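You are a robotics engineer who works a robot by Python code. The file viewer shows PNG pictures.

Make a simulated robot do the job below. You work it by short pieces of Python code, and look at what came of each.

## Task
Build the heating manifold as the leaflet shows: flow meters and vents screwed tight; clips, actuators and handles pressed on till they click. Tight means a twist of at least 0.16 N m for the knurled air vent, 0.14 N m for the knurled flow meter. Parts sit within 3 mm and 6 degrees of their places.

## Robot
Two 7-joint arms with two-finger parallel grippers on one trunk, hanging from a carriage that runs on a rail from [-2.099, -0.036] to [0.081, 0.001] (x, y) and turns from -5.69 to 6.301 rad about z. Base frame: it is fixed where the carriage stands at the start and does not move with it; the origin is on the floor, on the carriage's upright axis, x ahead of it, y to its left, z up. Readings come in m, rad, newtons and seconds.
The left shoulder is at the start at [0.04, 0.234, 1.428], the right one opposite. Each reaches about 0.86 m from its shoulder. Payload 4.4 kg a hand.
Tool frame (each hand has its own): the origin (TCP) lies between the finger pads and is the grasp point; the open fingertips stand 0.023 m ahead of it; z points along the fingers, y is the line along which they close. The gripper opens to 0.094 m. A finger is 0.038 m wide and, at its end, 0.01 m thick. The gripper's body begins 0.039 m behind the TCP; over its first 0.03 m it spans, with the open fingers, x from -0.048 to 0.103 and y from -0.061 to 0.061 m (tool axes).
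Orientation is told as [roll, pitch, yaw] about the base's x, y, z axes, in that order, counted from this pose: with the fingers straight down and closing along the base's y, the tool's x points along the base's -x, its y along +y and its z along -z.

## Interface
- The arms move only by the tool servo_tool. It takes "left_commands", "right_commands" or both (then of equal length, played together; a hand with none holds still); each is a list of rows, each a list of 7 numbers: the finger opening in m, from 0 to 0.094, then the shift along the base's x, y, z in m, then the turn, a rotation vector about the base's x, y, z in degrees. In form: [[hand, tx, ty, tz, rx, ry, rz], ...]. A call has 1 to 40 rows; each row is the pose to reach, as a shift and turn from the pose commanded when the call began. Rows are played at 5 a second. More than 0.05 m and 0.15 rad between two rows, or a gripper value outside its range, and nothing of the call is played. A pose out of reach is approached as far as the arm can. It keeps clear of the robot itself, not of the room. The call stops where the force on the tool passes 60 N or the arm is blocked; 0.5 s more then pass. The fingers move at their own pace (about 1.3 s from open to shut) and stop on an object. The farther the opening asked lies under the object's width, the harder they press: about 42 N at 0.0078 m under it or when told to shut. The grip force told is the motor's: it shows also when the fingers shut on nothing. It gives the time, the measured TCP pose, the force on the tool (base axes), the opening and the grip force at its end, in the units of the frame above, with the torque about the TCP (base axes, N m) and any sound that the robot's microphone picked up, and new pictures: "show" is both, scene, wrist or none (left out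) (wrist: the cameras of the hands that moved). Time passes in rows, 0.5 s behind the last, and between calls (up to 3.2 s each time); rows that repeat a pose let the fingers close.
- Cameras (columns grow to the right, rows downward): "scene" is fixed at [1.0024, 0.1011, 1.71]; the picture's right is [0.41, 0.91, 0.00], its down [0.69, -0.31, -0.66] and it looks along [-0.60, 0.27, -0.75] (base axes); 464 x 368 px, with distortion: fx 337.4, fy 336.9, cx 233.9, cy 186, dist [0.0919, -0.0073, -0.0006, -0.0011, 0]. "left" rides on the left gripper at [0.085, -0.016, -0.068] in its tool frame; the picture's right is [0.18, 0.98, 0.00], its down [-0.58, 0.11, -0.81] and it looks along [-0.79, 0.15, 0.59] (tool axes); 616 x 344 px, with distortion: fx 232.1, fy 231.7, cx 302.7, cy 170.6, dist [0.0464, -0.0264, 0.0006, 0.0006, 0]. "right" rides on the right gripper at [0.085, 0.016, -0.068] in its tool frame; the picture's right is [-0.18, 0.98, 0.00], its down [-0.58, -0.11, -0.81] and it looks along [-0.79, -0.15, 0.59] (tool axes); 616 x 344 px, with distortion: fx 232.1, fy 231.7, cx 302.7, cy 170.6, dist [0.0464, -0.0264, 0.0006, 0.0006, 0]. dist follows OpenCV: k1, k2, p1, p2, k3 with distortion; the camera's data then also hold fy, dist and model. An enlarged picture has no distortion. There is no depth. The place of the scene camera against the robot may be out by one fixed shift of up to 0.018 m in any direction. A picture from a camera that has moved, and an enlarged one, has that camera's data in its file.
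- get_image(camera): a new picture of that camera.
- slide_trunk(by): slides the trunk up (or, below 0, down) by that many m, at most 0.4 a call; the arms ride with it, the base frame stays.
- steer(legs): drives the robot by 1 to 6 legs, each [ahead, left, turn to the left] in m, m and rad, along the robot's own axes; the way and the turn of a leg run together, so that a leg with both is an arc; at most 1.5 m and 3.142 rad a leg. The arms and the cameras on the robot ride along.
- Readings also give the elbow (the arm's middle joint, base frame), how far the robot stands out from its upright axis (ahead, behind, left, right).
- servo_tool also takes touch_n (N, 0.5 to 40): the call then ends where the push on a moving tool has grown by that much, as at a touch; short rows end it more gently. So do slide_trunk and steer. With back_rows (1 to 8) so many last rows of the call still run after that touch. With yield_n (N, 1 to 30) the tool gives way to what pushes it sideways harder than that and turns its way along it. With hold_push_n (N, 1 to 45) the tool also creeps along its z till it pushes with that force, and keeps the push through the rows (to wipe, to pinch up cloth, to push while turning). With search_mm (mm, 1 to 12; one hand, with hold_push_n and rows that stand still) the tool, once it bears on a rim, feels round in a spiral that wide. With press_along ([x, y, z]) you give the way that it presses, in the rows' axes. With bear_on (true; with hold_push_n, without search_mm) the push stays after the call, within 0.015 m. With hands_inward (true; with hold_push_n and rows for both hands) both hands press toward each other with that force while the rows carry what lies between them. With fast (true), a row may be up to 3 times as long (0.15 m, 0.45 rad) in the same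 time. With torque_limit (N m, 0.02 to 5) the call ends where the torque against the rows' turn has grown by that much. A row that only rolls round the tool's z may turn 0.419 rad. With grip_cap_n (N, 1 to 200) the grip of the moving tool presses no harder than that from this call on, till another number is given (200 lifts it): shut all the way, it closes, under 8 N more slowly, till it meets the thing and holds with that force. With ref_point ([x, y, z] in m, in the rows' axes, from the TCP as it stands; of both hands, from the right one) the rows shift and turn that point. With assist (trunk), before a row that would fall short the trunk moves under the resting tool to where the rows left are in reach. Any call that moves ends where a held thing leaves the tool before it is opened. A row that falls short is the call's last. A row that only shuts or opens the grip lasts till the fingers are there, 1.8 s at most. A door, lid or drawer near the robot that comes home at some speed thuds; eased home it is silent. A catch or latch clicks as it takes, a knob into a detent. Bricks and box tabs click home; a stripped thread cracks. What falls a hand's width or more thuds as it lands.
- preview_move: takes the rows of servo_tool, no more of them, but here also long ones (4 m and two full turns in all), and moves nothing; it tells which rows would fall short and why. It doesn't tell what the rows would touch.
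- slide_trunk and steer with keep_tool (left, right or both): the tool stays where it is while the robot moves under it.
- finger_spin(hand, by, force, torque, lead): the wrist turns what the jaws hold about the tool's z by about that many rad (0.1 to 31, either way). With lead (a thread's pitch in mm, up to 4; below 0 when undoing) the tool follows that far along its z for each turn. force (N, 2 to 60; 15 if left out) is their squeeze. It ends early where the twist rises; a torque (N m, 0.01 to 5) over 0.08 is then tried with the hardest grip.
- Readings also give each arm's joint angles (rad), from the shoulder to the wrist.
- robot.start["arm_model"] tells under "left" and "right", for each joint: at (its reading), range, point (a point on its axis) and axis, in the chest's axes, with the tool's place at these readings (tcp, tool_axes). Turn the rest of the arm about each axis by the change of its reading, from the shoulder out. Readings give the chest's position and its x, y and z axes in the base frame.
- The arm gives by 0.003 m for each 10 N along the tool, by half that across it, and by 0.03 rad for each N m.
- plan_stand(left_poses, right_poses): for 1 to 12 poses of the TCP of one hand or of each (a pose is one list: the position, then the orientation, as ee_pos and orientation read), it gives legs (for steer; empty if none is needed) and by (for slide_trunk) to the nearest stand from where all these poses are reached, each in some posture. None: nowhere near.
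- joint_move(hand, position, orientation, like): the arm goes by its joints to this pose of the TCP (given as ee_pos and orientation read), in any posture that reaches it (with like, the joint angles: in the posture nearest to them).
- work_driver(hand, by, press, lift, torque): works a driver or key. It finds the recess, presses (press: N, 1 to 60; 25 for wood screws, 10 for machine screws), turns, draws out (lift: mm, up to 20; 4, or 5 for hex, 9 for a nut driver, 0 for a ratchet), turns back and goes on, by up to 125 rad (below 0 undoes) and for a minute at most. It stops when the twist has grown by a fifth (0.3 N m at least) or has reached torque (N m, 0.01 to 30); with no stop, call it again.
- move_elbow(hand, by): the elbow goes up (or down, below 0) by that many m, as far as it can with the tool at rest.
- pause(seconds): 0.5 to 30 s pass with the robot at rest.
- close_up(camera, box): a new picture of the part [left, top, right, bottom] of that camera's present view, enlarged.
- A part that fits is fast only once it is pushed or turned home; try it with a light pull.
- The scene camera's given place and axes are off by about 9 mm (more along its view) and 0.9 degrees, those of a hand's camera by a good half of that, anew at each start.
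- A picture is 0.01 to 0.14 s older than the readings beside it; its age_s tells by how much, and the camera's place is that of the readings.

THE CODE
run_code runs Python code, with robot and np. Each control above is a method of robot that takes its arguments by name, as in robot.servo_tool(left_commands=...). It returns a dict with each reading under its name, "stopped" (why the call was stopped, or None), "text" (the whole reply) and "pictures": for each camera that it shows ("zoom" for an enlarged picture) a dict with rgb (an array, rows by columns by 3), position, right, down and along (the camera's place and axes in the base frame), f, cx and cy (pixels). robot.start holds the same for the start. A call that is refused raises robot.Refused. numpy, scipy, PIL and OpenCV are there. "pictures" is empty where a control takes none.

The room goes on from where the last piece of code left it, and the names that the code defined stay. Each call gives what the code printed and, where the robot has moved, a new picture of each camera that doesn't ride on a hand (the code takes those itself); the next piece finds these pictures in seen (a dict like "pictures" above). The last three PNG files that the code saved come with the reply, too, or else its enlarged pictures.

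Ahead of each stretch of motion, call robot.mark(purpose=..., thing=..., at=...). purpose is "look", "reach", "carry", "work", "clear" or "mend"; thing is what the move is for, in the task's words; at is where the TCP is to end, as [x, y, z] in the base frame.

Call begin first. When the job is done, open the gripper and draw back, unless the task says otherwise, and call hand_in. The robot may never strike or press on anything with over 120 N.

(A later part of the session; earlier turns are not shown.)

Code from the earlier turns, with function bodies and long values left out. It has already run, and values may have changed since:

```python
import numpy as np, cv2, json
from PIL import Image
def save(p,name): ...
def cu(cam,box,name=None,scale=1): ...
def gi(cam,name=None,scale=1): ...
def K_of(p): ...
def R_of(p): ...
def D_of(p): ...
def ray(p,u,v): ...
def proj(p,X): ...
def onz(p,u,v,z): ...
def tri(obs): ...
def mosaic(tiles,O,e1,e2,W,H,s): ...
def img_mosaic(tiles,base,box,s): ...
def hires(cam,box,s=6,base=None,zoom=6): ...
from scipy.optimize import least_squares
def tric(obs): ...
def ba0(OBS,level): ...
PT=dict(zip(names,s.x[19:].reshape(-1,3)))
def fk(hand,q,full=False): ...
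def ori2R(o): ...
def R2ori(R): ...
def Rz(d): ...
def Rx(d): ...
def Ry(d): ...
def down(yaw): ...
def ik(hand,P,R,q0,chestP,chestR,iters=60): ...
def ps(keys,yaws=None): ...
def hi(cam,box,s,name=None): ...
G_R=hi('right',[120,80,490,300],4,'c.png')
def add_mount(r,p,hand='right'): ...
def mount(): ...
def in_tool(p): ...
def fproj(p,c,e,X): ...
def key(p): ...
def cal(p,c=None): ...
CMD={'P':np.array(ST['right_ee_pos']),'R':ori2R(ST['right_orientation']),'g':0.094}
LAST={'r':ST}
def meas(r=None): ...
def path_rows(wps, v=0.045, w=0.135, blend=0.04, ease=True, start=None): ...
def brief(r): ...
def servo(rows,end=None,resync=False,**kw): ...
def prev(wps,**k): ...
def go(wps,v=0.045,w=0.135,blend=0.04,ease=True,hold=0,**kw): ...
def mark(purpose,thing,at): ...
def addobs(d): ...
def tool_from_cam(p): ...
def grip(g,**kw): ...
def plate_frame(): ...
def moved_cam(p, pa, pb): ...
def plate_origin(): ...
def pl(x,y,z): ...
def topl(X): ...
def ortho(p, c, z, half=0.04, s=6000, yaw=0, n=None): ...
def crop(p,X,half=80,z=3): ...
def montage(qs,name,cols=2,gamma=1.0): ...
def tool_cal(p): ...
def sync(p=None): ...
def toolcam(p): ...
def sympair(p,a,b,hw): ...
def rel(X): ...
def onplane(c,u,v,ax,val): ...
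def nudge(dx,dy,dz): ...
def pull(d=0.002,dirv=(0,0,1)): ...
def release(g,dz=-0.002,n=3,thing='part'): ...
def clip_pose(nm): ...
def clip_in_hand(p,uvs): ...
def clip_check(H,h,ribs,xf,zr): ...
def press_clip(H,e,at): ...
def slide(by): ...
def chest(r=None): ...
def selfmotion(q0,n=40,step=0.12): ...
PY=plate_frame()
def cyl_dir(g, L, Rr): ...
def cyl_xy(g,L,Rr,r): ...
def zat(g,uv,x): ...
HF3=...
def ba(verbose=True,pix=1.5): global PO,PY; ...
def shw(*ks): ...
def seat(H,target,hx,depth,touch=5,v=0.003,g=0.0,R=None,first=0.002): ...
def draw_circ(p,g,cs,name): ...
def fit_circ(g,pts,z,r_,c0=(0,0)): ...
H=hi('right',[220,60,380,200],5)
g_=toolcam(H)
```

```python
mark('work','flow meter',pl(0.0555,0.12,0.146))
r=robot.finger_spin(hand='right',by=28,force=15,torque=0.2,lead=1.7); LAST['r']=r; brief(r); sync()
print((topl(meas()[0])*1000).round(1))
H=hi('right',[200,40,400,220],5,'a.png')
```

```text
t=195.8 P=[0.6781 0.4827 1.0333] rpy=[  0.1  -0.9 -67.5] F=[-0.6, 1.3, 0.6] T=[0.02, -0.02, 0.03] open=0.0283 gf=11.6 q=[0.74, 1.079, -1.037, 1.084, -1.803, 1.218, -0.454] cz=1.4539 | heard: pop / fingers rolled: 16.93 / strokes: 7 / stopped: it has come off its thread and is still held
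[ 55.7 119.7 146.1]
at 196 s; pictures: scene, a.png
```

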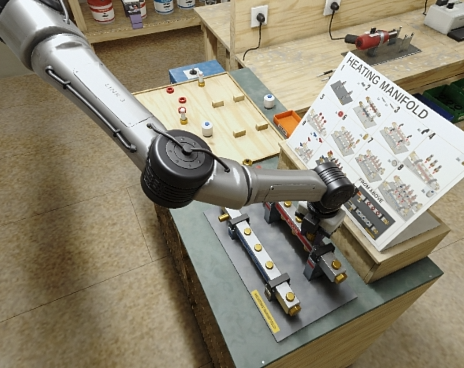

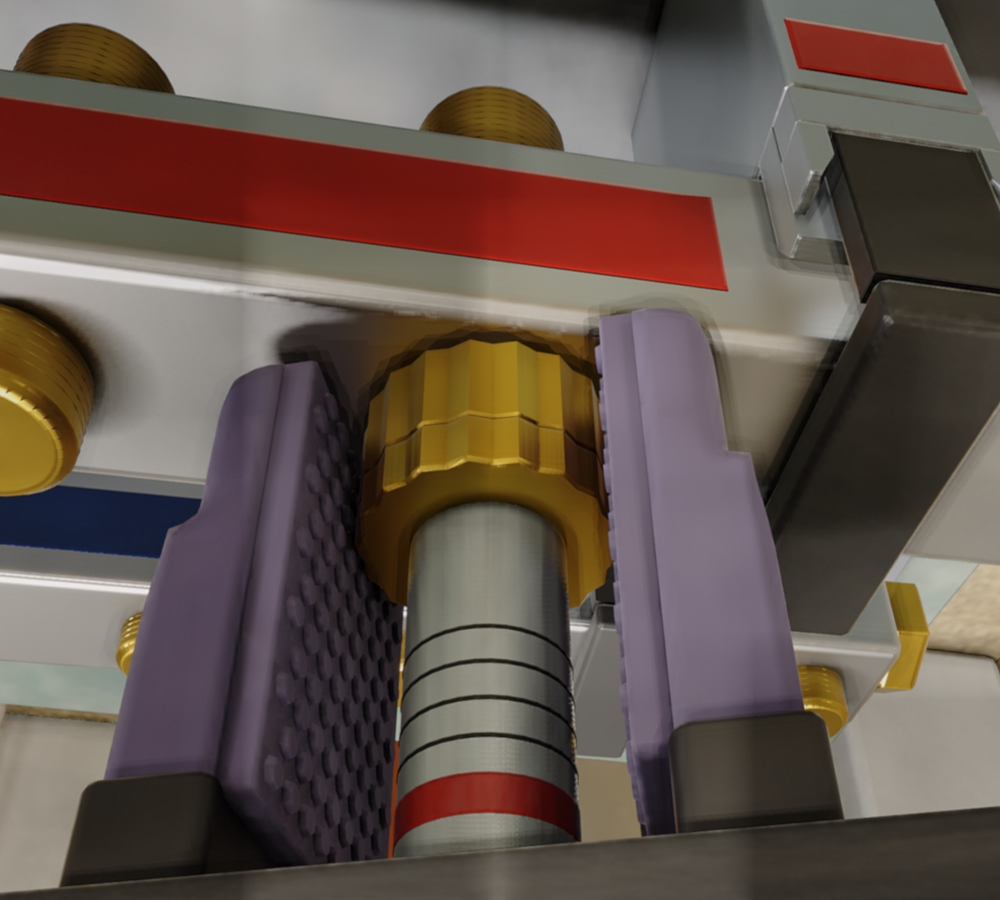

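```python
print(r['text'])
S12=hi('scene',[205,165,365,325],8,'a.png')
H=hi('right',[280,30,480,170],6,'b.png')
```

```text
time: 195.8
left_ee_pos: [-0.347, 0.3174, 1.1543]
left_orientation: [-0.001, 0.0, 1.564]
left_force: [-0.2, 0.1, 0.5]
left_wrist_torque: [-0.04, 0.01, -0.01]
left_opening: 0.0939
left_grip_force: 0.2
left_joint angles: [-0.33, 1.314, 0.024, 2.253, 1.183, -1.487, 0.653]
left_elbow: [-0.5239, 0.0466, 1.3581]
right_ee_pos: [0.6781, 0.4827, 1.0333]
right_orientation: [0.001, -0.015, -1.178]
right_force: [-0.6, 1.3, 0.6]
right_wrist_torque: [0.02, -0.02, 0.03]
right_opening: 0.0283
right_grip_force: 11.6
right_joint angles: [0.74, 1.079, -1.037, 1.084, -1.803, 1.218, -0.454]
right_elbow: [0.6287, 0.1849, 1.3162]
trunk travel left (down, up): [-0.751, 0.019]
robot x, y, heading: [0.0747, 0.0008, 1.563]
stands out: [0.6, 0.094, 0.677, 0.655]
chest position: [0.0751, 0.0008, 1.4539]
chest axes: [[0.0072, 1.0, 0.0], [-1.0, 0.0072, 0.0], [0.0, 0.0, 1.0]]
heard: pop
fingers rolled: 16.93
strokes: 7
stopped: it has come off its thread and is still held
at 196 s; pictures: a.png, b.png
```

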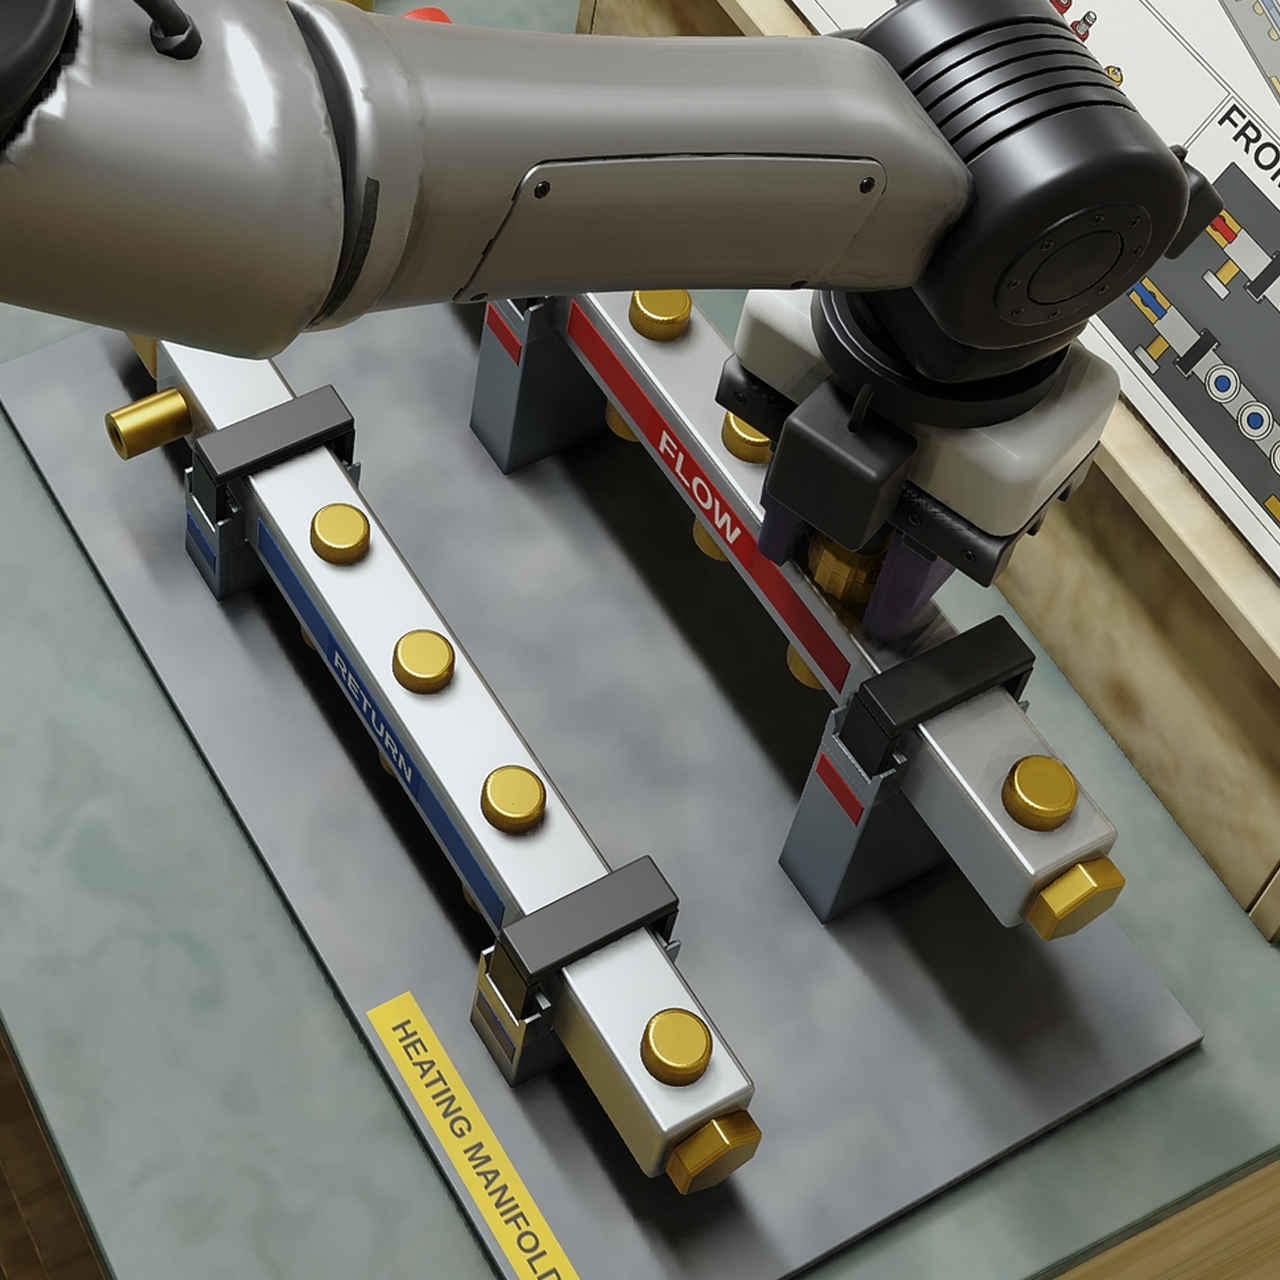

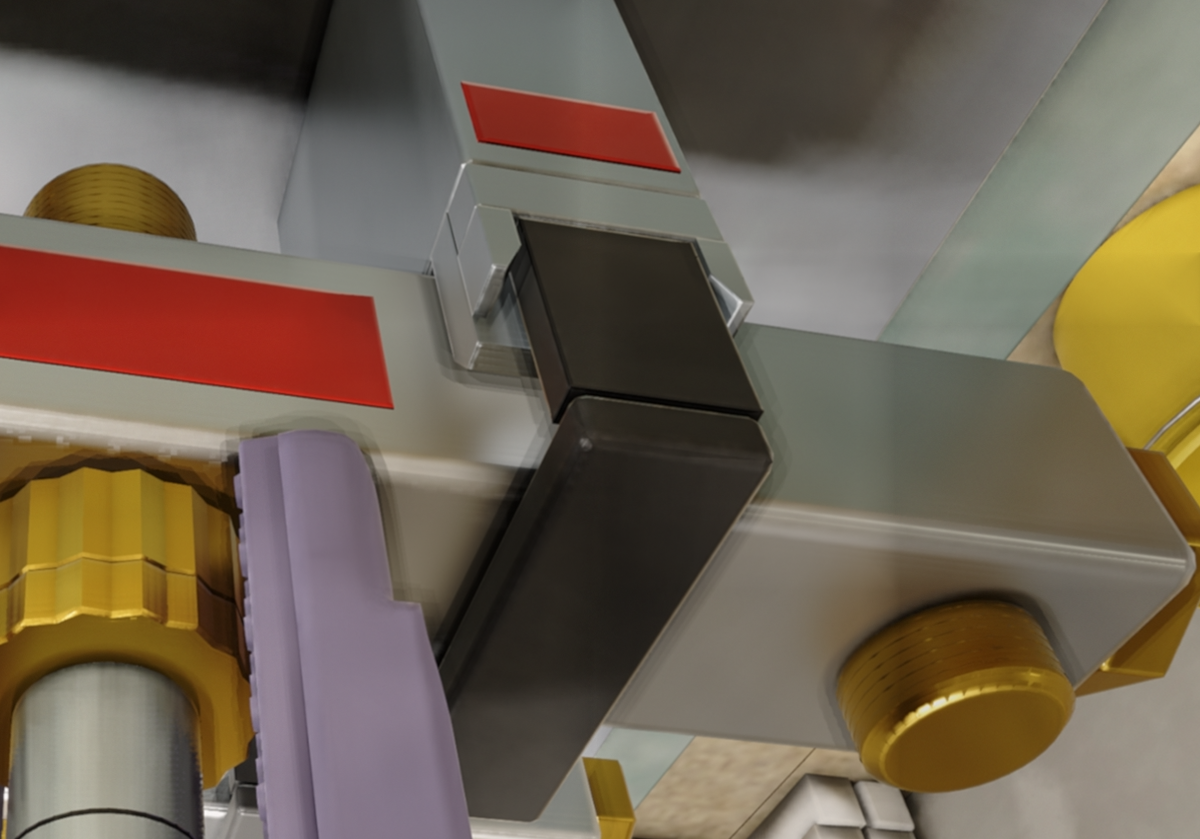

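```python
mark('mend','flow meter',pl(0.0555,0.12,0.160))
r=go([(nudge(0,0,0.014),None,0.0)],v=0.002,touch_n=5)
print((topl(meas()[0])*1000).round(1))
H=hi('right',[200,40,400,220],5,'a.png'); HF4=H
```

```text
t=197.1 P=[0.6778 0.4826 1.0333] rpy=[  0.1  -0.9 -67.5] F=[-0.5, 0.0, -0.2] T=[-0.03, 0.02, 0.02] open=0.0279 gf=39.7 q=[0.74, 1.079, -1.037, 1.086, -1.803, 1.22, -0.454] cz=1.454 | right joints allow a turn about the tool's z of: [3.491, -2.443] / stopped in row 4 (right hand): the force on the tool changed by as much as was asked; the commanded pose now lies on the row's line, as far along as the tool got
   off cmd mm [0. 0. 0.] deg [0. 0. 0.]
[ 55.4 119.7 146.1]
at 197 s; pictures: scene, a.png
```

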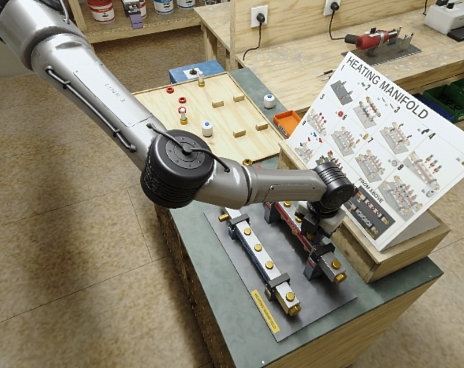

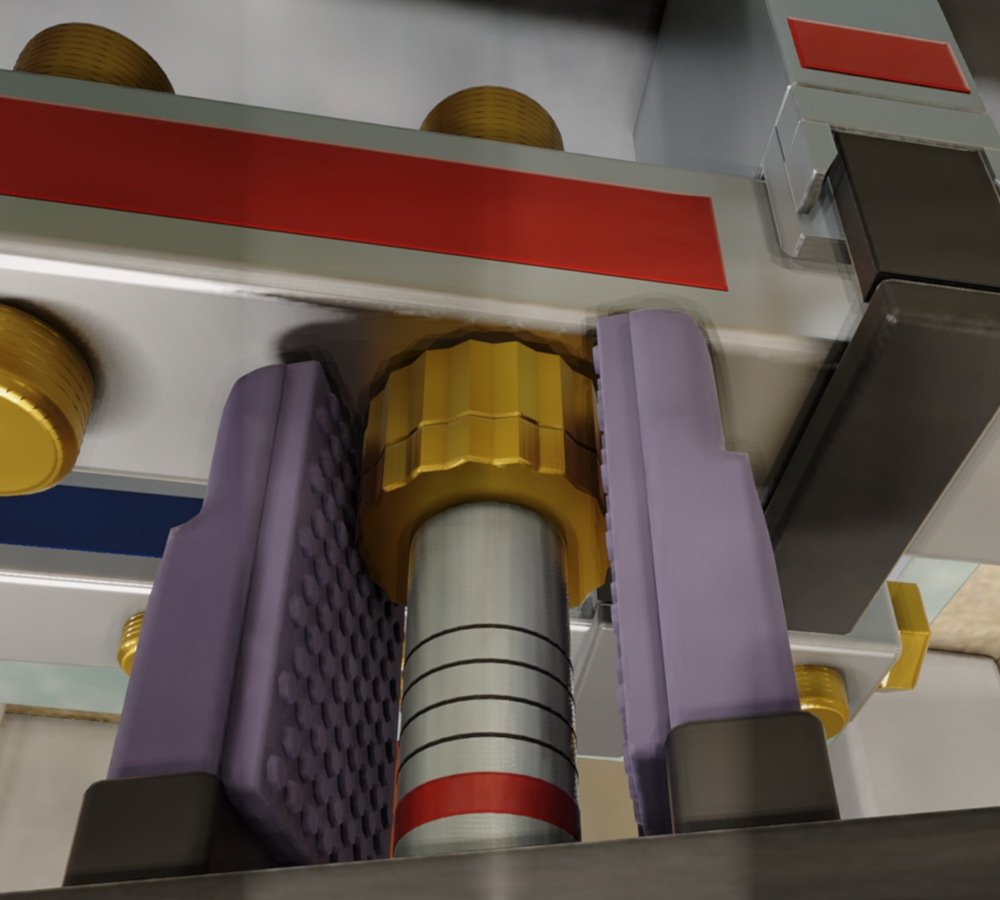

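```python
sync(HF4)
yaw=np.degrees(R2ori(CMD['R']))[2]
mark('work','flow meter',pl(0.0555,0.12,0.150))
r=servo([[0.036,0,0,0,0,0,0]]*2+path_rows([(nudge(0,0,0.006),down(yaw),0.036)],v=0.004)[0])
print((topl(meas()[0])*1000).round(1))
r=robot.finger_spin(hand='right',by=14,force=15,torque=0.2,lead=1.7); LAST['r']=r; brief(r); sync()
print((topl(meas()[0])*1000).round(1))
H=hi('right',[140,20,480,220],4,'a.png'); HF5=H
```

```text
t=198.9 P=[0.6778 0.4824 1.039 ] rpy=[  0.2   0.  -67.4] F=[-0.6, 1.3, 0.5] T=[0.0, -0.01, 0.02] open=0.0359 gf=0.1 q=[0.738, 1.093, -1.031, 1.107, -1.796, 1.216, -0.45] cz=1.4539 | right joints allow a turn about the tool's z of: [3.491, -2.443]
   off cmd mm [ 0.3 -0.2  0.5] deg [ 0.07 -0.16  0.02]
[ 55.4 119.5 151.8]
t=223.8 P=[0.6793 0.4826 1.037 ] rpy=[-1.000e-01  1.000e-01  1.514e+02] F=[-0.2, 0.8, 0.3] T=[0.01, 0.02, -0.01] open=0.0438 gf=0.1 q=[0.658, 1.063, -0.878, 1.101, -1.869, 1.265, 2.0] cz=1.4539 | right_mean force: [-0.34, -0.09, -0.02] / fingers rolled: 5.585 / strokes: 4 / stopped: the twist at the wrist rose to the torque asked for
[ 56.9 119.6 149.8]
at 224 s; pictures: scene, a.png
```

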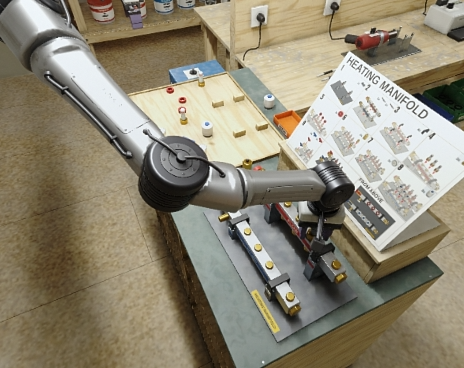

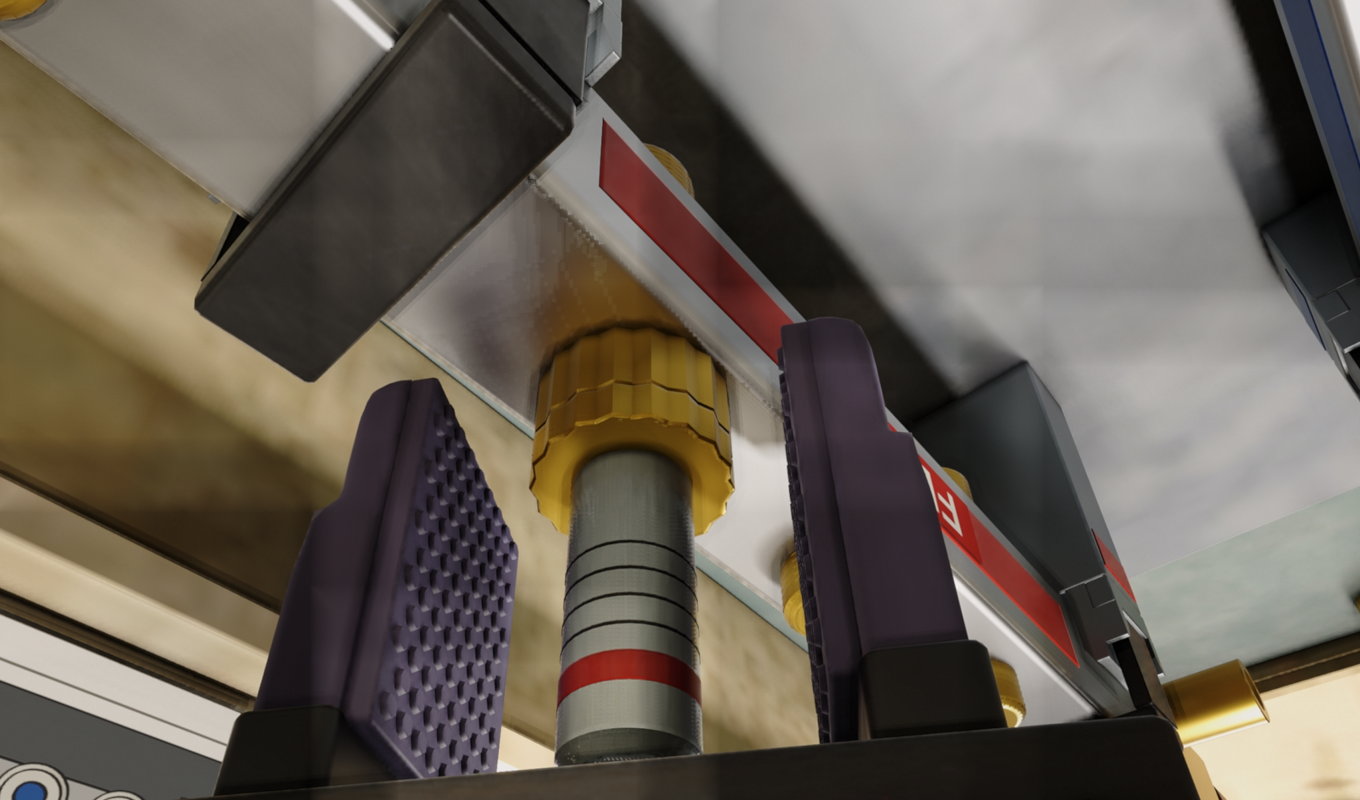

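```python
g_=toolcam(HF5); print('nut bottom in tool',zat(g_,(640,327),0.0143))
sync(HF5)
Rt=Rz(PY)@Ry(15)@down(180); print(Rt[:,2])
wp=[(pl(0.062,0.12,0.160),Rz(PY)@down(172),0.066),(pl(0.104,0.12,0.158),Rt,0.07),(pl(0.104,0.12,0.134),None,None)]
rr=prev(wp)
if 'every row is in reach' in rr['text']:
    mark('mend','clip',pl(0.104,0.12,0.134))
    r=go(wp,v=0.02,blend=0.012)
    print((topl(meas()[0])*1000).round(1))
    H=hi('right',[180,20,420,220],4,'a.png'); HK=H
```

```text
nut bottom in tool [14.3         3.6037631  32.93325046]
[-0.25835741 -0.01545149 -0.96592583]
8 every row is in reach
t=226.0 P=[0.7235 0.485  1.0224] rpy=[  -0.2  -15.1 -176.8] F=[0.0, 0.7, 0.0] T=[0.0, 0.02, -0.02] open=0.0696 gf=0.2 q=[0.833, 0.88, -0.843, 0.463, -1.655, 1.379, 0.916] cz=1.4539 | right joints allow a turn about the tool's z of: [2.094, -3.84]
   off cmd mm [-2.8 -0.8  1.2] deg [ 0.16  0.14 -0.22]
[101.1 119.3 135.2]
at 226 s; pictures: scene, a.png
```

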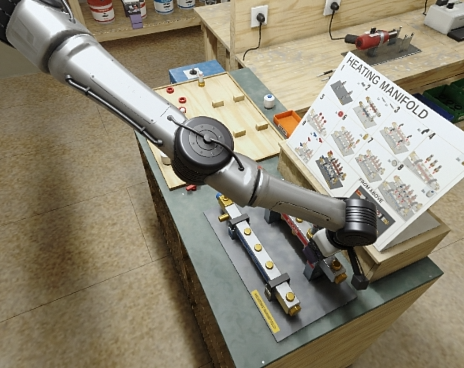

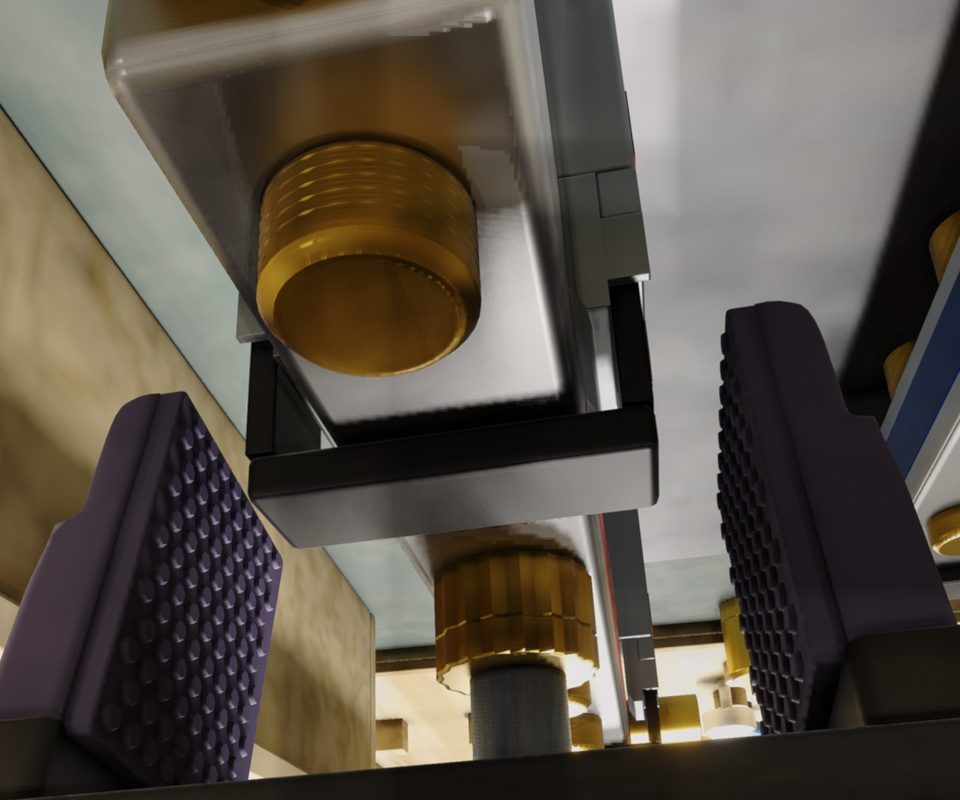

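```python
print(sympair(HK,(249,498),(659,443),0.0265),sympair(HK,(295,548),(658,504),0.0265))
dy=np.mean([sympair(HK,(249,498),(659,443),0.0265)[0][2],sympair(HK,(295,548),(658,504),0.0265)[0][2]])/1000+0.0004
sync(HK); d=CMD['R']@[0,dy,0]; print(d)
mark('work','clip',CMD['P'])
r=servo([[0,*d,0,0,0]])
r=pull(0.0022); print((topl(meas()[0])*1000).round(1))
```

```text
(array([11.2,  9.2, -1.2]), array([-0. , -0.4,  0. ,  0.3])) (array([-5.1, 13.9, -1.3]), array([ 0.1,  0.4, -0. , -0.4]))
[-4.71143852e-05  8.48688772e-04  2.75735434e-06]
t=227.3 P=[0.7245 0.4853 1.022 ] rpy=[  -0.2  -15.  -176.7] F=[-0.4, 0.1, 0.6] T=[0.0, 0.02, 0.0] open=0.053 gf=41.6 q=[0.843, 0.873, -0.845, 0.443, -1.658, 1.379, 0.906] cz=1.4539 | right joints allow a turn about the tool's z of: [2.094, -3.84]
   off cmd mm [ 0.9 -1.  -0.6] deg [ 0.04 -0.09  0.06]
t=228.1 P=[0.725  0.4856 1.0236] rpy=[  -0.2  -15.  -176.8] F=[0.1, -0.9, -0.3] T=[0.06, 0.03, -0.01] open=0.053 gf=41.4 q=[0.838, 0.881, -0.845, 0.464, -1.656, 1.382, 0.918] cz=1.4539 | right joints allow a turn about the tool's z of: [2.094, -3.84]
   off cmd mm [ 1.4 -0.7 -1.2] deg [ 0.04 -0.15 -0.05]
[102.7 119.8 136.4]
at 228 s; pictures: scene
```

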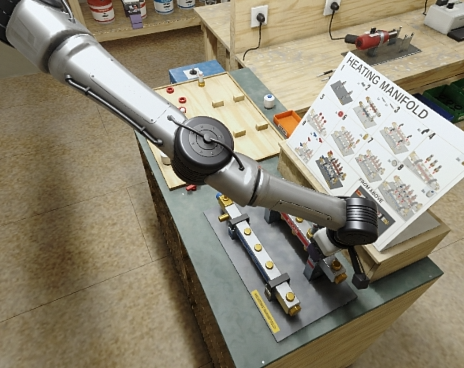

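```python
mark('mend','clip',pl(0.102,0.12,0.135))
r=servo(path_rows([(CMD['P']+[0,0,0.014],None,0.0)],v=0.005)[0])
print((topl(meas()[0])*1000).round(1))
H=hi('right',[180,20,420,220],4,'a.png'); HK2=H
```

```text
t=229.4 P=[0.7239 0.486  1.0377] rpy=[  -0.2  -15.  -176.6] F=[0.6, 0.1, 0.0] T=[-0.01, 0.01, -0.01] open=0.053 gf=41.9 q=[0.826, 0.92, -0.841, 0.543, -1.649, 1.4, 0.962] cz=1.4539 | right joints allow a turn about the tool's z of: [1.92, -3.84]
   off cmd mm [ 0.3 -0.3 -1.1] deg [-0.01 -0.09  0.13]
[101.6 120.3 150.5]
at 229 s; pictures: scene, a.png
```

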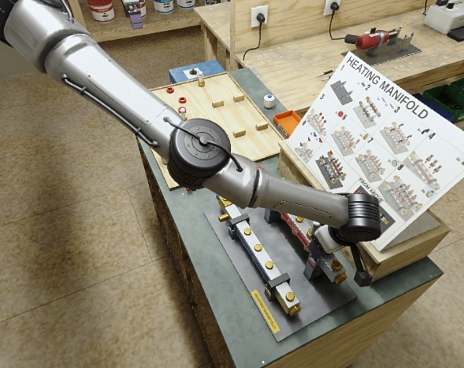

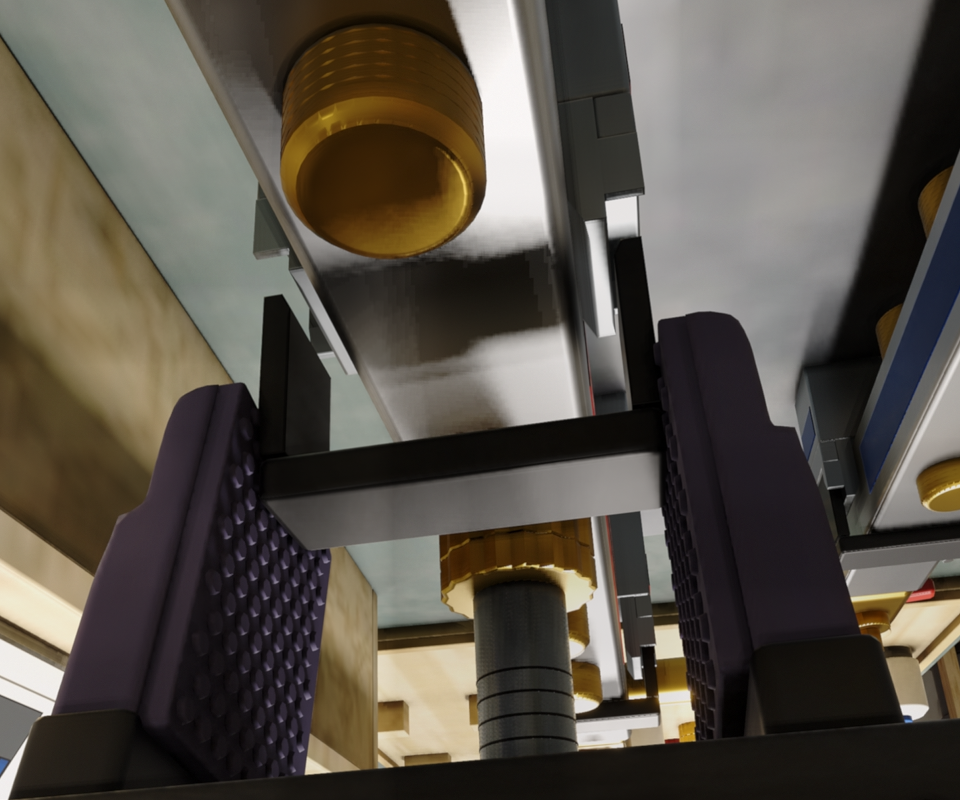

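```python
mark('work','clip',pl(0.102,0.12,0.135))
r=go([(CMD['P']+[0.0003,0,-0.026],None,0.0)],v=0.003,touch_n=25)
print((topl(meas()[0])*1000).round(1))
if 'snap' in r['text']:
    r=pull(0.0022); print((topl(meas()[0])*1000).round(1))
H=hi('right',[180,20,420,220],3,'a.png')
```

```text
t=231.8 P=[0.7239 0.4855 1.0214] rpy=[-1.000e-01 -1.520e+01 -1.766e+02] F=[-3.6, -3.4, 2.3] T=[-0.1, 0.09, 0.0] open=0.053 gf=41.9 q=[0.846, 0.871, -0.85, 0.436, -1.656, 1.382, 0.902] cz=1.4537 | right joints allow a turn about the tool's z of: [2.094, -3.84] / heard: snap / stopped in row 10 (right hand): the force on the tool changed by as much as was asked; the commanded pose now lies on the row's line, as far along as the tool got
   off cmd mm [0. 0. 0.] deg [0. 0. 0.]
[101.6 119.8 134.2]
t=232.5 P=[0.7238 0.4855 1.0214] rpy=[-1.000e-01 -1.510e+01 -1.766e+02] F=[1.0, -0.5, -4.7] T=[0.01, 0.05, 0.02] open=0.053 gf=42.0 q=[0.843, 0.874, -0.85, 0.447, -1.655, 1.381, 0.908] cz=1.4538 | right joints allow a turn about the tool's z of: [2.094, -3.84]
   off cmd mm [-0.1  0.  -2.2] deg [ 0.01 -0.11  0.  ]
[101.5 119.8 134.2]
at 233 s; pictures: scene, a.png
```

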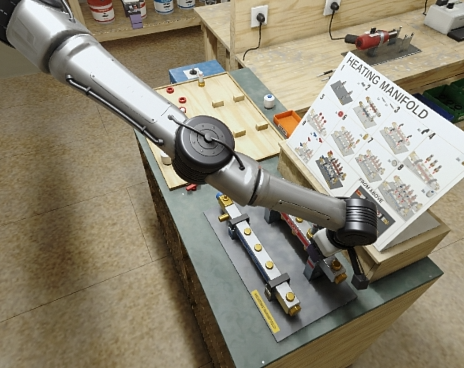

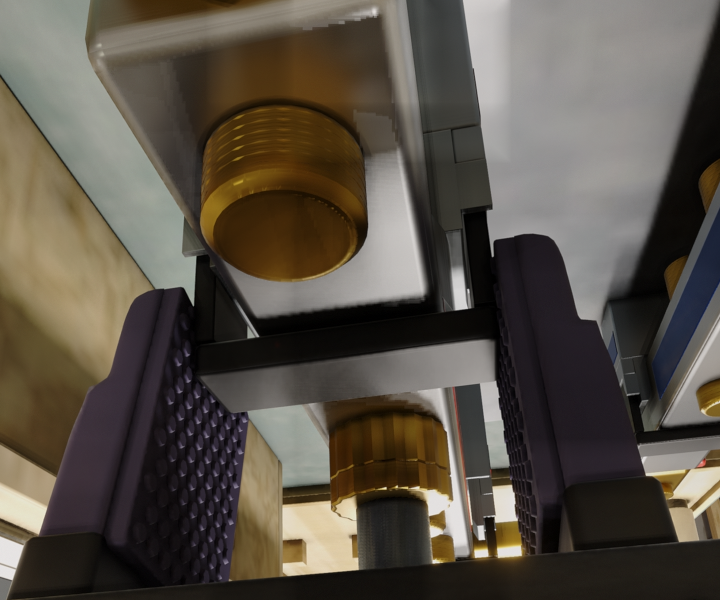

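```python
r=servo([[0,0,0,0.0006,0,0,0]]*3)
if 'pop' not in r['text']:
    P=CMD['P']
    g=np.array([PT['fm3'][0],PT['fm3'][1],0.889+0.0335]); print(g)
    wp=[([P[0]+0.008,P[1],1.125],None,0.07),([0.45,0.43,1.12],down(-100),None),([g[0]+0.02,g[1],1.04],down(-20),0.05),(g+[0,0,0.04],down(-15),None),(g,None,None)]
    rr=prev(wp,v=0.045)
```

```text
t=233.2 P=[0.7238 0.4854 1.0214] rpy=[  -0.2  -15.1 -176.6] F=[1.5, 1.5, -9.3] T=[0.01, 0.0, 0.03] open=0.053 gf=41.6 q=[0.843, 0.874, -0.85, 0.445, -1.655, 1.381, 0.906] cz=1.4539 | right_mean force: [0.9, 1.67, -9.41] / right joints allow a turn about the tool's z of: [2.094, -3.84]
   off cmd mm [-0.1 -0.1 -2.8] deg [ 0.12 -0.11 -0.03]
[-0.01390044  0.37307462  0.9225    ]
27 every row is in reach
at 233 s; pictures: scene
```

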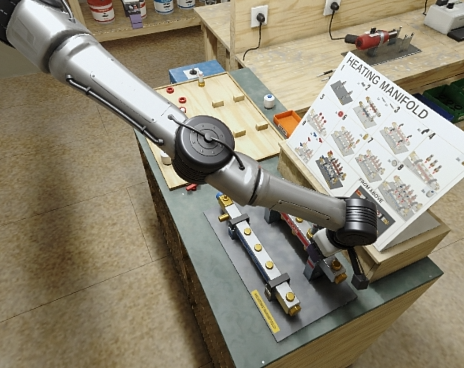

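```python
wp=[([P[0]+0.008,P[1],1.125],None,0.07),([0.45,0.43,1.12],down(-100),None),([g[0]+0.02,g[1],1.04],down(-5),0.05),(g+[0,0,0.04],down(PY),None),(g,None,None)]
r=release(0.07,dz=-0.0028,thing='clip')
mark('reach','flow meter',g)
r=go(wp)
H=hi('right',[200,40,400,220],5,'a.png'); add_mount(r,H); HG=H
```

```text
t=234.3 P=[0.7246 0.4866 1.0222] rpy=[  -0.2  -15.1 -176.6] F=[-0.4, -0.4, 0.0] T=[-0.01, -0.03, 0.03] open=0.0701 gf=0.0 q=[0.852, 0.867, -0.852, 0.426, -1.656, 1.381, 0.895] cz=1.4539 | right_mean force: [0.01, -0.44, -0.84] / right joints allow a turn about the tool's z of: [2.094, -3.84]
   off cmd mm [0.7 1.1 0.8] deg [ 0.12 -0.11 -0.03]
t=240.5 P=[-0.0141  0.3739  0.9232] rpy=[-0.1  0.5  3.4] F=[-0.3, -0.1, -0.4] T=[0.02, -0.01, -0.01] open=0.0503 gf=0.1 q=[0.78, 0.03, -1.641, 1.318, -2.332, 1.316, -0.22] cz=1.4539 | right joints allow a turn about the tool's z of: [3.491, -2.967]
   off cmd mm [-0.2  0.8  0.7] deg [-0.14  0.45 -0.04]
at 241 s; pictures: scene, a.png
```

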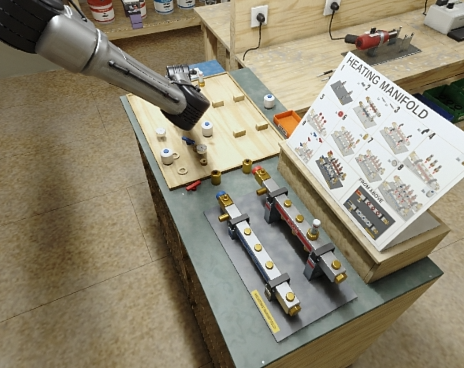

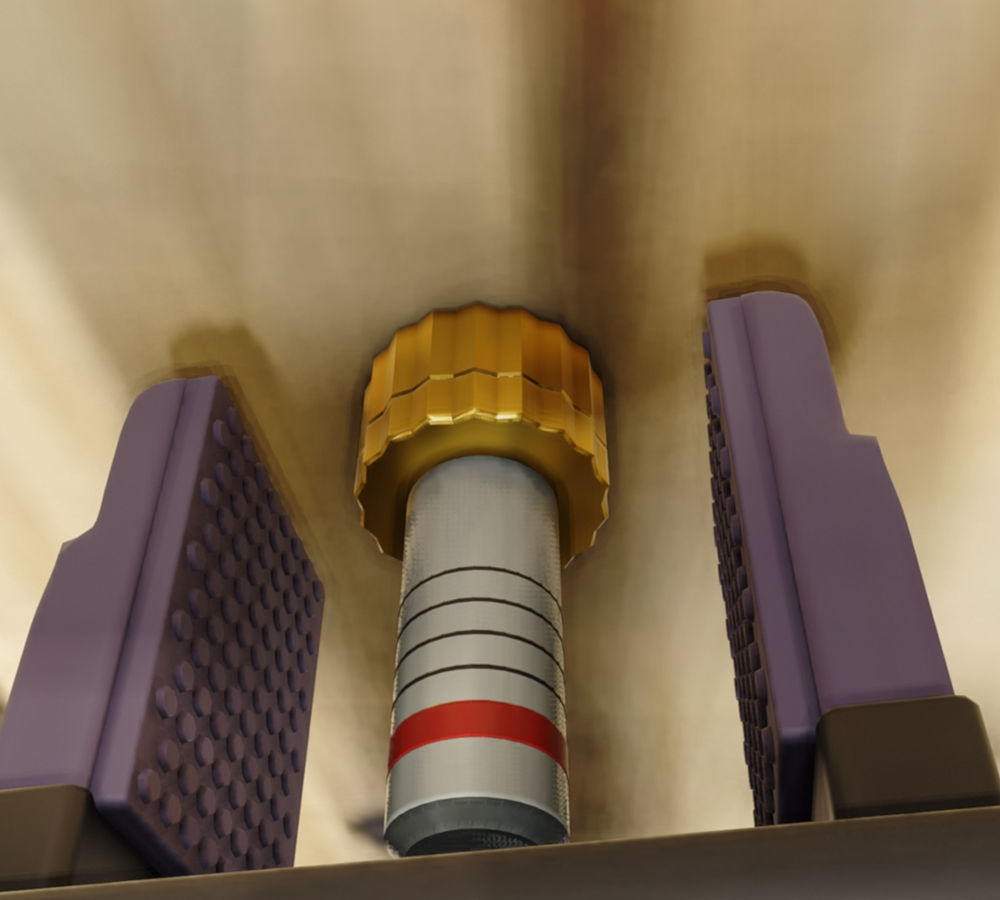

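```python
g_=toolcam(G_R)
for uv in ((1070,54),(1105,48),(1145,52),(1165,75),(1205,155),(1235,163),(1342,370),(1365,372),(1412,478)): print(uv,zat(g_,uv,0.0185).round(1))
g_=toolcam(HG)
xy=cyl_xy(g_,[(405,520),(395,680),(384,830)],[(557,520),(565,680),(572,830)],0.0084); print(xy)
print(zat(g_,(478,302),0.0143+xy[0][0]))
Pt,Rt=tool_from_cam(HG); print((Rt.T@(PT['fm3']-(Pt+meas()[0])/2)*1000).round(1))
```

```text
(1070, 54) [18.5 47.7 23.2]
(1105, 48) [18.5 51.9 23.3]
(1145, 52) [18.5 56.  21.5]
(1165, 75) [18.5 57.  16.8]
(1205, 155) [18.5 57.4  3. ]
(1235, 163) [18.5 59.9  1.2]
(1342, 370) [ 18.5  60.5 -25.9]
(1365, 372) [ 18.5  62.2 -26.3]
(1412, 478) [ 18.5  61.7 -36.9]
(array([ 0.00145139, -0.0008763 ]), array([17.09, 17.06, 17.12]), array([6.98, 6.86, 6.81]))
[15.75138987  1.39352171 32.66471503]
[  0.6  -0.4 -26. ]
at 241 s; pictures: none, as the robot has not moved
```

```python
sync(HG); d=CMD['R']@[0.001,-0.0005,0]
r=servo([[0,*d,0,0,0]])
H=hi('right',[200,40,400,220],5); HG2=H; add_mount(r,H)
sync(HG2); P=CMD['P']
t=pl(0.0008,0.1197,0.126+0.033+0.007)
wp=[([P[0],P[1],1.04],None,0.0),([0.3,0.43,1.10],None,None),([t[0]-0.002,t[1],1.10],down(PY),None),(t,None,None)]
rr=prev(wp)
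if 'every row is in reach' in rr['text'] and r['right_opening']>0.02:
    mark('carry','flow meter',t-[0,0,0.008])
    r=go(wp,blend=0.03)
    H=hi('right',[40,0,440,220],4,'b.png'); add_mount(r,H); HG3=H
```

```text
t=241.6 P=[-0.0146  0.3732  0.9235] rpy=[0.  0.5 3.4] F=[0.0, 0.1, -0.9] T=[-0.01, -0.01, 0.03] open=0.0271 gf=42.1 q=[0.78, 0.03, -1.641, 1.321, -2.334, 1.316, -0.216] cz=1.4539 | right joints allow a turn about the tool's z of: [3.491, -2.967]
   off cmd mm [-0.1  0.3 -0.1] deg [ 0.11  0.   -0.07]
20 every row is in reach
t=246.1 P=[0.6246 0.4775 1.0518] rpy=[ 0.2 -0.3  3.4] F=[-1.0, 0.0, 0.4] T=[0.03, -0.03, 0.02] open=0.0271 gf=41.9 q=[0.937, 1.164, -1.379, 1.332, -1.73, 1.131, -1.457] cz=1.4551 | right joints allow a turn about the tool's z of: [4.363, -1.571]
   off cmd mm [ 1.3 -1.9 -1.4] deg [ 0.25 -0.33  0.02]
at 246 s; pictures: scene, b.png
```

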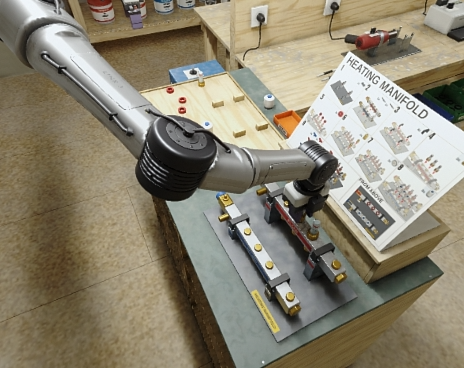

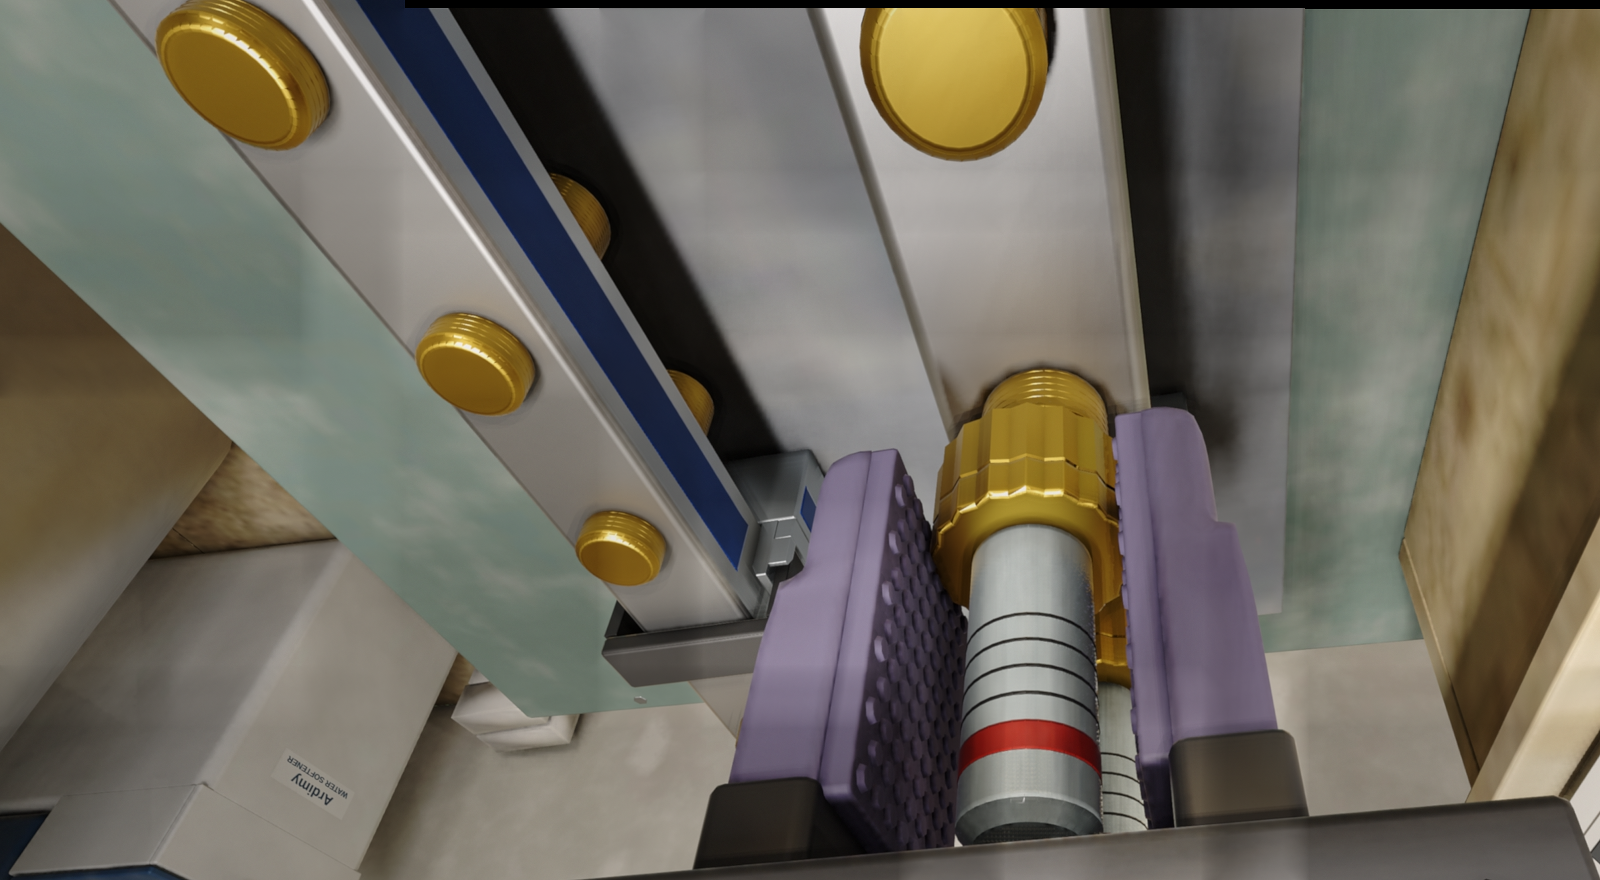

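```python
addobs({'Bp1':[(HG3,236,85)],'Bp2':[(HG3,471,376)],'Bp3':[(HG3,618,560)],'B2c':[(HG3,810,449)],'P4':[(HG3,1281,612)],'R2c':[(HG3,1185,393)]})
s=ba(); shw('Rp1','Rp2','Rp3')
Pt,Rt=tool_cal(HG3); print('tool',(topl(Pt)*1000).round(1),(topl(meas()[0])*1000).round(1),np.degrees(R2ori(Rt)).round(2))
g_=toolcam(HG3)
xy=cyl_xy(g_,[(972,580),(964,700),(955,820)],[(1093,580),(1099,700),(1104,820)],0.0084); print(xy)
print(zat(g_,(1027,404),0.0143+xy[0][0]))
zb=topl(Pt)[2]-0.1162
print(zb,fit_circ(g_,[(1043,369),(1005,380),(985,403),(1080,378),(1103,402)],zb,0.0103),'expected',(Rt.T@(pl(0.0008,0.1197,0.1162)-Pt)*1000).round(1))
```

```text
right [  0.6  -1.1 -10.4] [-0.03  0.56  0.03] cost 96.9 rms 0.8 PY 3.41 PO [0.6297 0.3599 0.8872]
{'Rp1': [-53.8, 120.0, 125.8], 'Rp2': [0.7, 119.6, 126.0], 'Rp3': [55.5, 120.0, 126.0]}
tool [  0.7 117.5 163.7] [  1.9 117.7 164.6] [ 0.12 -0.24  3.54]
(array([ 6.84104683e-04, -6.08414435e-05]), array([16.42, 16.48, 16.6 ]), array([6.37, 6.32, 6.35]))
[14.98410468  1.90306747 33.07235817]
0.04752165043198883 (array([-0.13,  1.55]), array([ 0.06,  0.03, -0.13,  0.03, -0.13])) expected [ 0.1  2.1 47.5]
at 246 s; pictures: none, as the robot has not moved
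```

```python
def lower(H,dx,dy,depth,touch=8,v=0.003,first=0.002,g=0.0,R=None):
    Pg,Rg=sync(H)
    Rn=down(np.degrees(R2ori(Rg))[2]) if R is None else R
    e=Rz(-PY)@((Rg-Rn)@[0,0,0.03])+[dx,dy,0]
    r=go([(nudge(e[0],e[1],-first),Rn,g),(nudge(e[0],e[1],-depth),None,g)],v=v,blend=0.001,touch_n=touch)
    print((topl(meas()[0])*1000).round(1)); return r
r=lower(HG3,0.0004,0.0018,0.016,first=0.001)
H=hi('right',[220,60,380,200],4); g_=toolcam(H)
draw_circ(H,g_,[((0,0,topl(meas()[0])[2]-0.1162),0.0103,(255,0,0)),((0.0003,0,0.0330),0.0143,(0,255,0))],'a.png')
```

```text
t=247.7 P=[0.6235 0.4806 1.0484] rpy=[-0.3  0.   3.4] F=[-0.3, 0.1, 0.8] T=[-0.05, 0.01, 0.01] open=0.0271 gf=41.8 q=[0.937, 1.147, -1.377, 1.306, -1.723, 1.136, -1.471] cz=1.455 | right joints allow a turn about the tool's z of: [4.363, -1.396] / stopped in row 6 (right hand): the force on the tool changed by as much as was asked; the commanded pose now lies on the row's line, as far along as the tool got
   off cmd mm [0. 0. 0.] deg [0. 0. 0.]
[  1.  120.9 161.2]
at 248 s; pictures: scene, a.png
```

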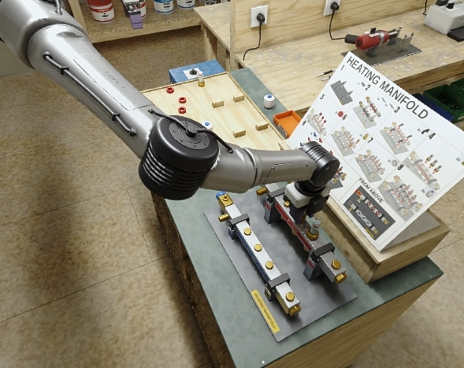

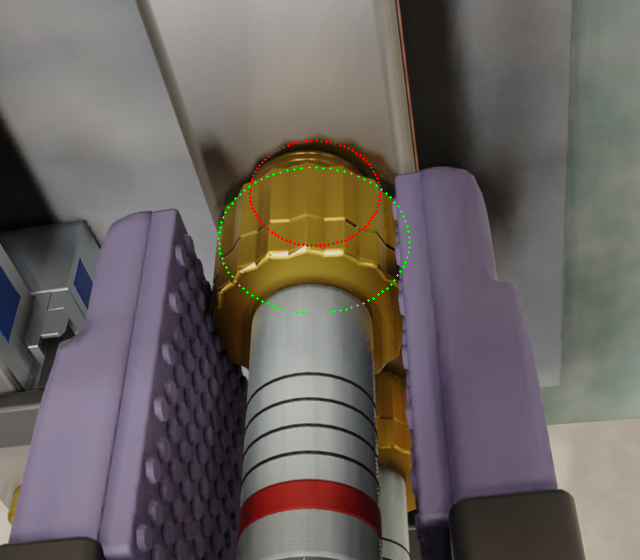

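```python
def spin(thing,at,by=31,torque=0.2,lead=1.8,force=15):
    mark('work',thing,at)
    r=robot.finger_spin(hand='right',by=by,force=force,torque=torque,lead=lead); LAST['r']=r; brief(r); sync(); CMD['g']=r['right_opening']
    print((topl(meas()[0])*1000).round(1)); return r
r=spin('flow meter',pl(0.0008,0.12,0.150))
H=hi('right',[140,20,480,220],3,'a.png'); HG5=H
```

```text
t=308.9 P=[0.6226 0.4788 1.0415] rpy=[-1.00e-01 -6.00e-01  1.33e+02] F=[0.4, 0.0, 1.0] T=[-0.03, -0.01, -0.02] open=0.043 gf=0.1 q=[0.581, 1.07, -0.82, 1.304, -1.929, 1.295, 2.492] cz=1.4551 | right_mean force: [-0.11, 0.19, -0.12] / fingers rolled: 19.722 / strokes: 7
[ -0.  119.2 154.3]
at 309 s; pictures: scene, a.png
```

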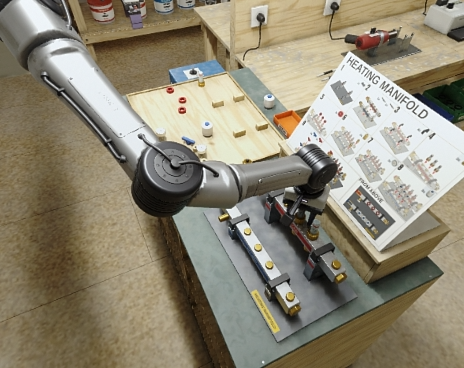

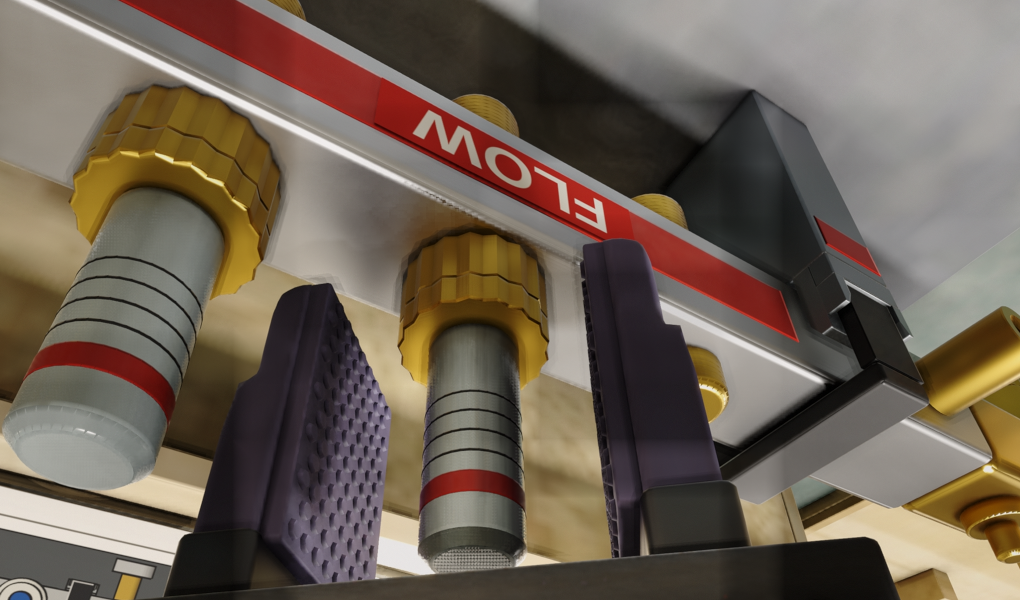

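```python
g_=toolcam(HG5); print(zat(g_,(478,233),0.0143))
r=spin('flow meter',pl(0.0008,0.12,0.152),by=10)
H=hi('right',[140,20,480,220],3,'a.png'); HG6=H
```

```text
[14.3         3.21298954 36.62498338]
t=341.4 P=[0.6237 0.4796 1.0403] rpy=[ -0.2   0.4 -71.3] F=[0.9, -0.8, -0.5] T=[0.02, 0.02, 0.01] open=0.0438 gf=0.0 q=[0.681, 1.1, -0.991, 1.297, -1.864, 1.239, -0.204] cz=1.4551 | right_mean force: [0.1, -0.09, -0.06] / fingers rolled: 3.368 / strokes: 4 / stopped: the twist at the wrist rose to the torque asked for
[  1.1 119.9 153.1]
at 341 s; pictures: scene, a.png
```

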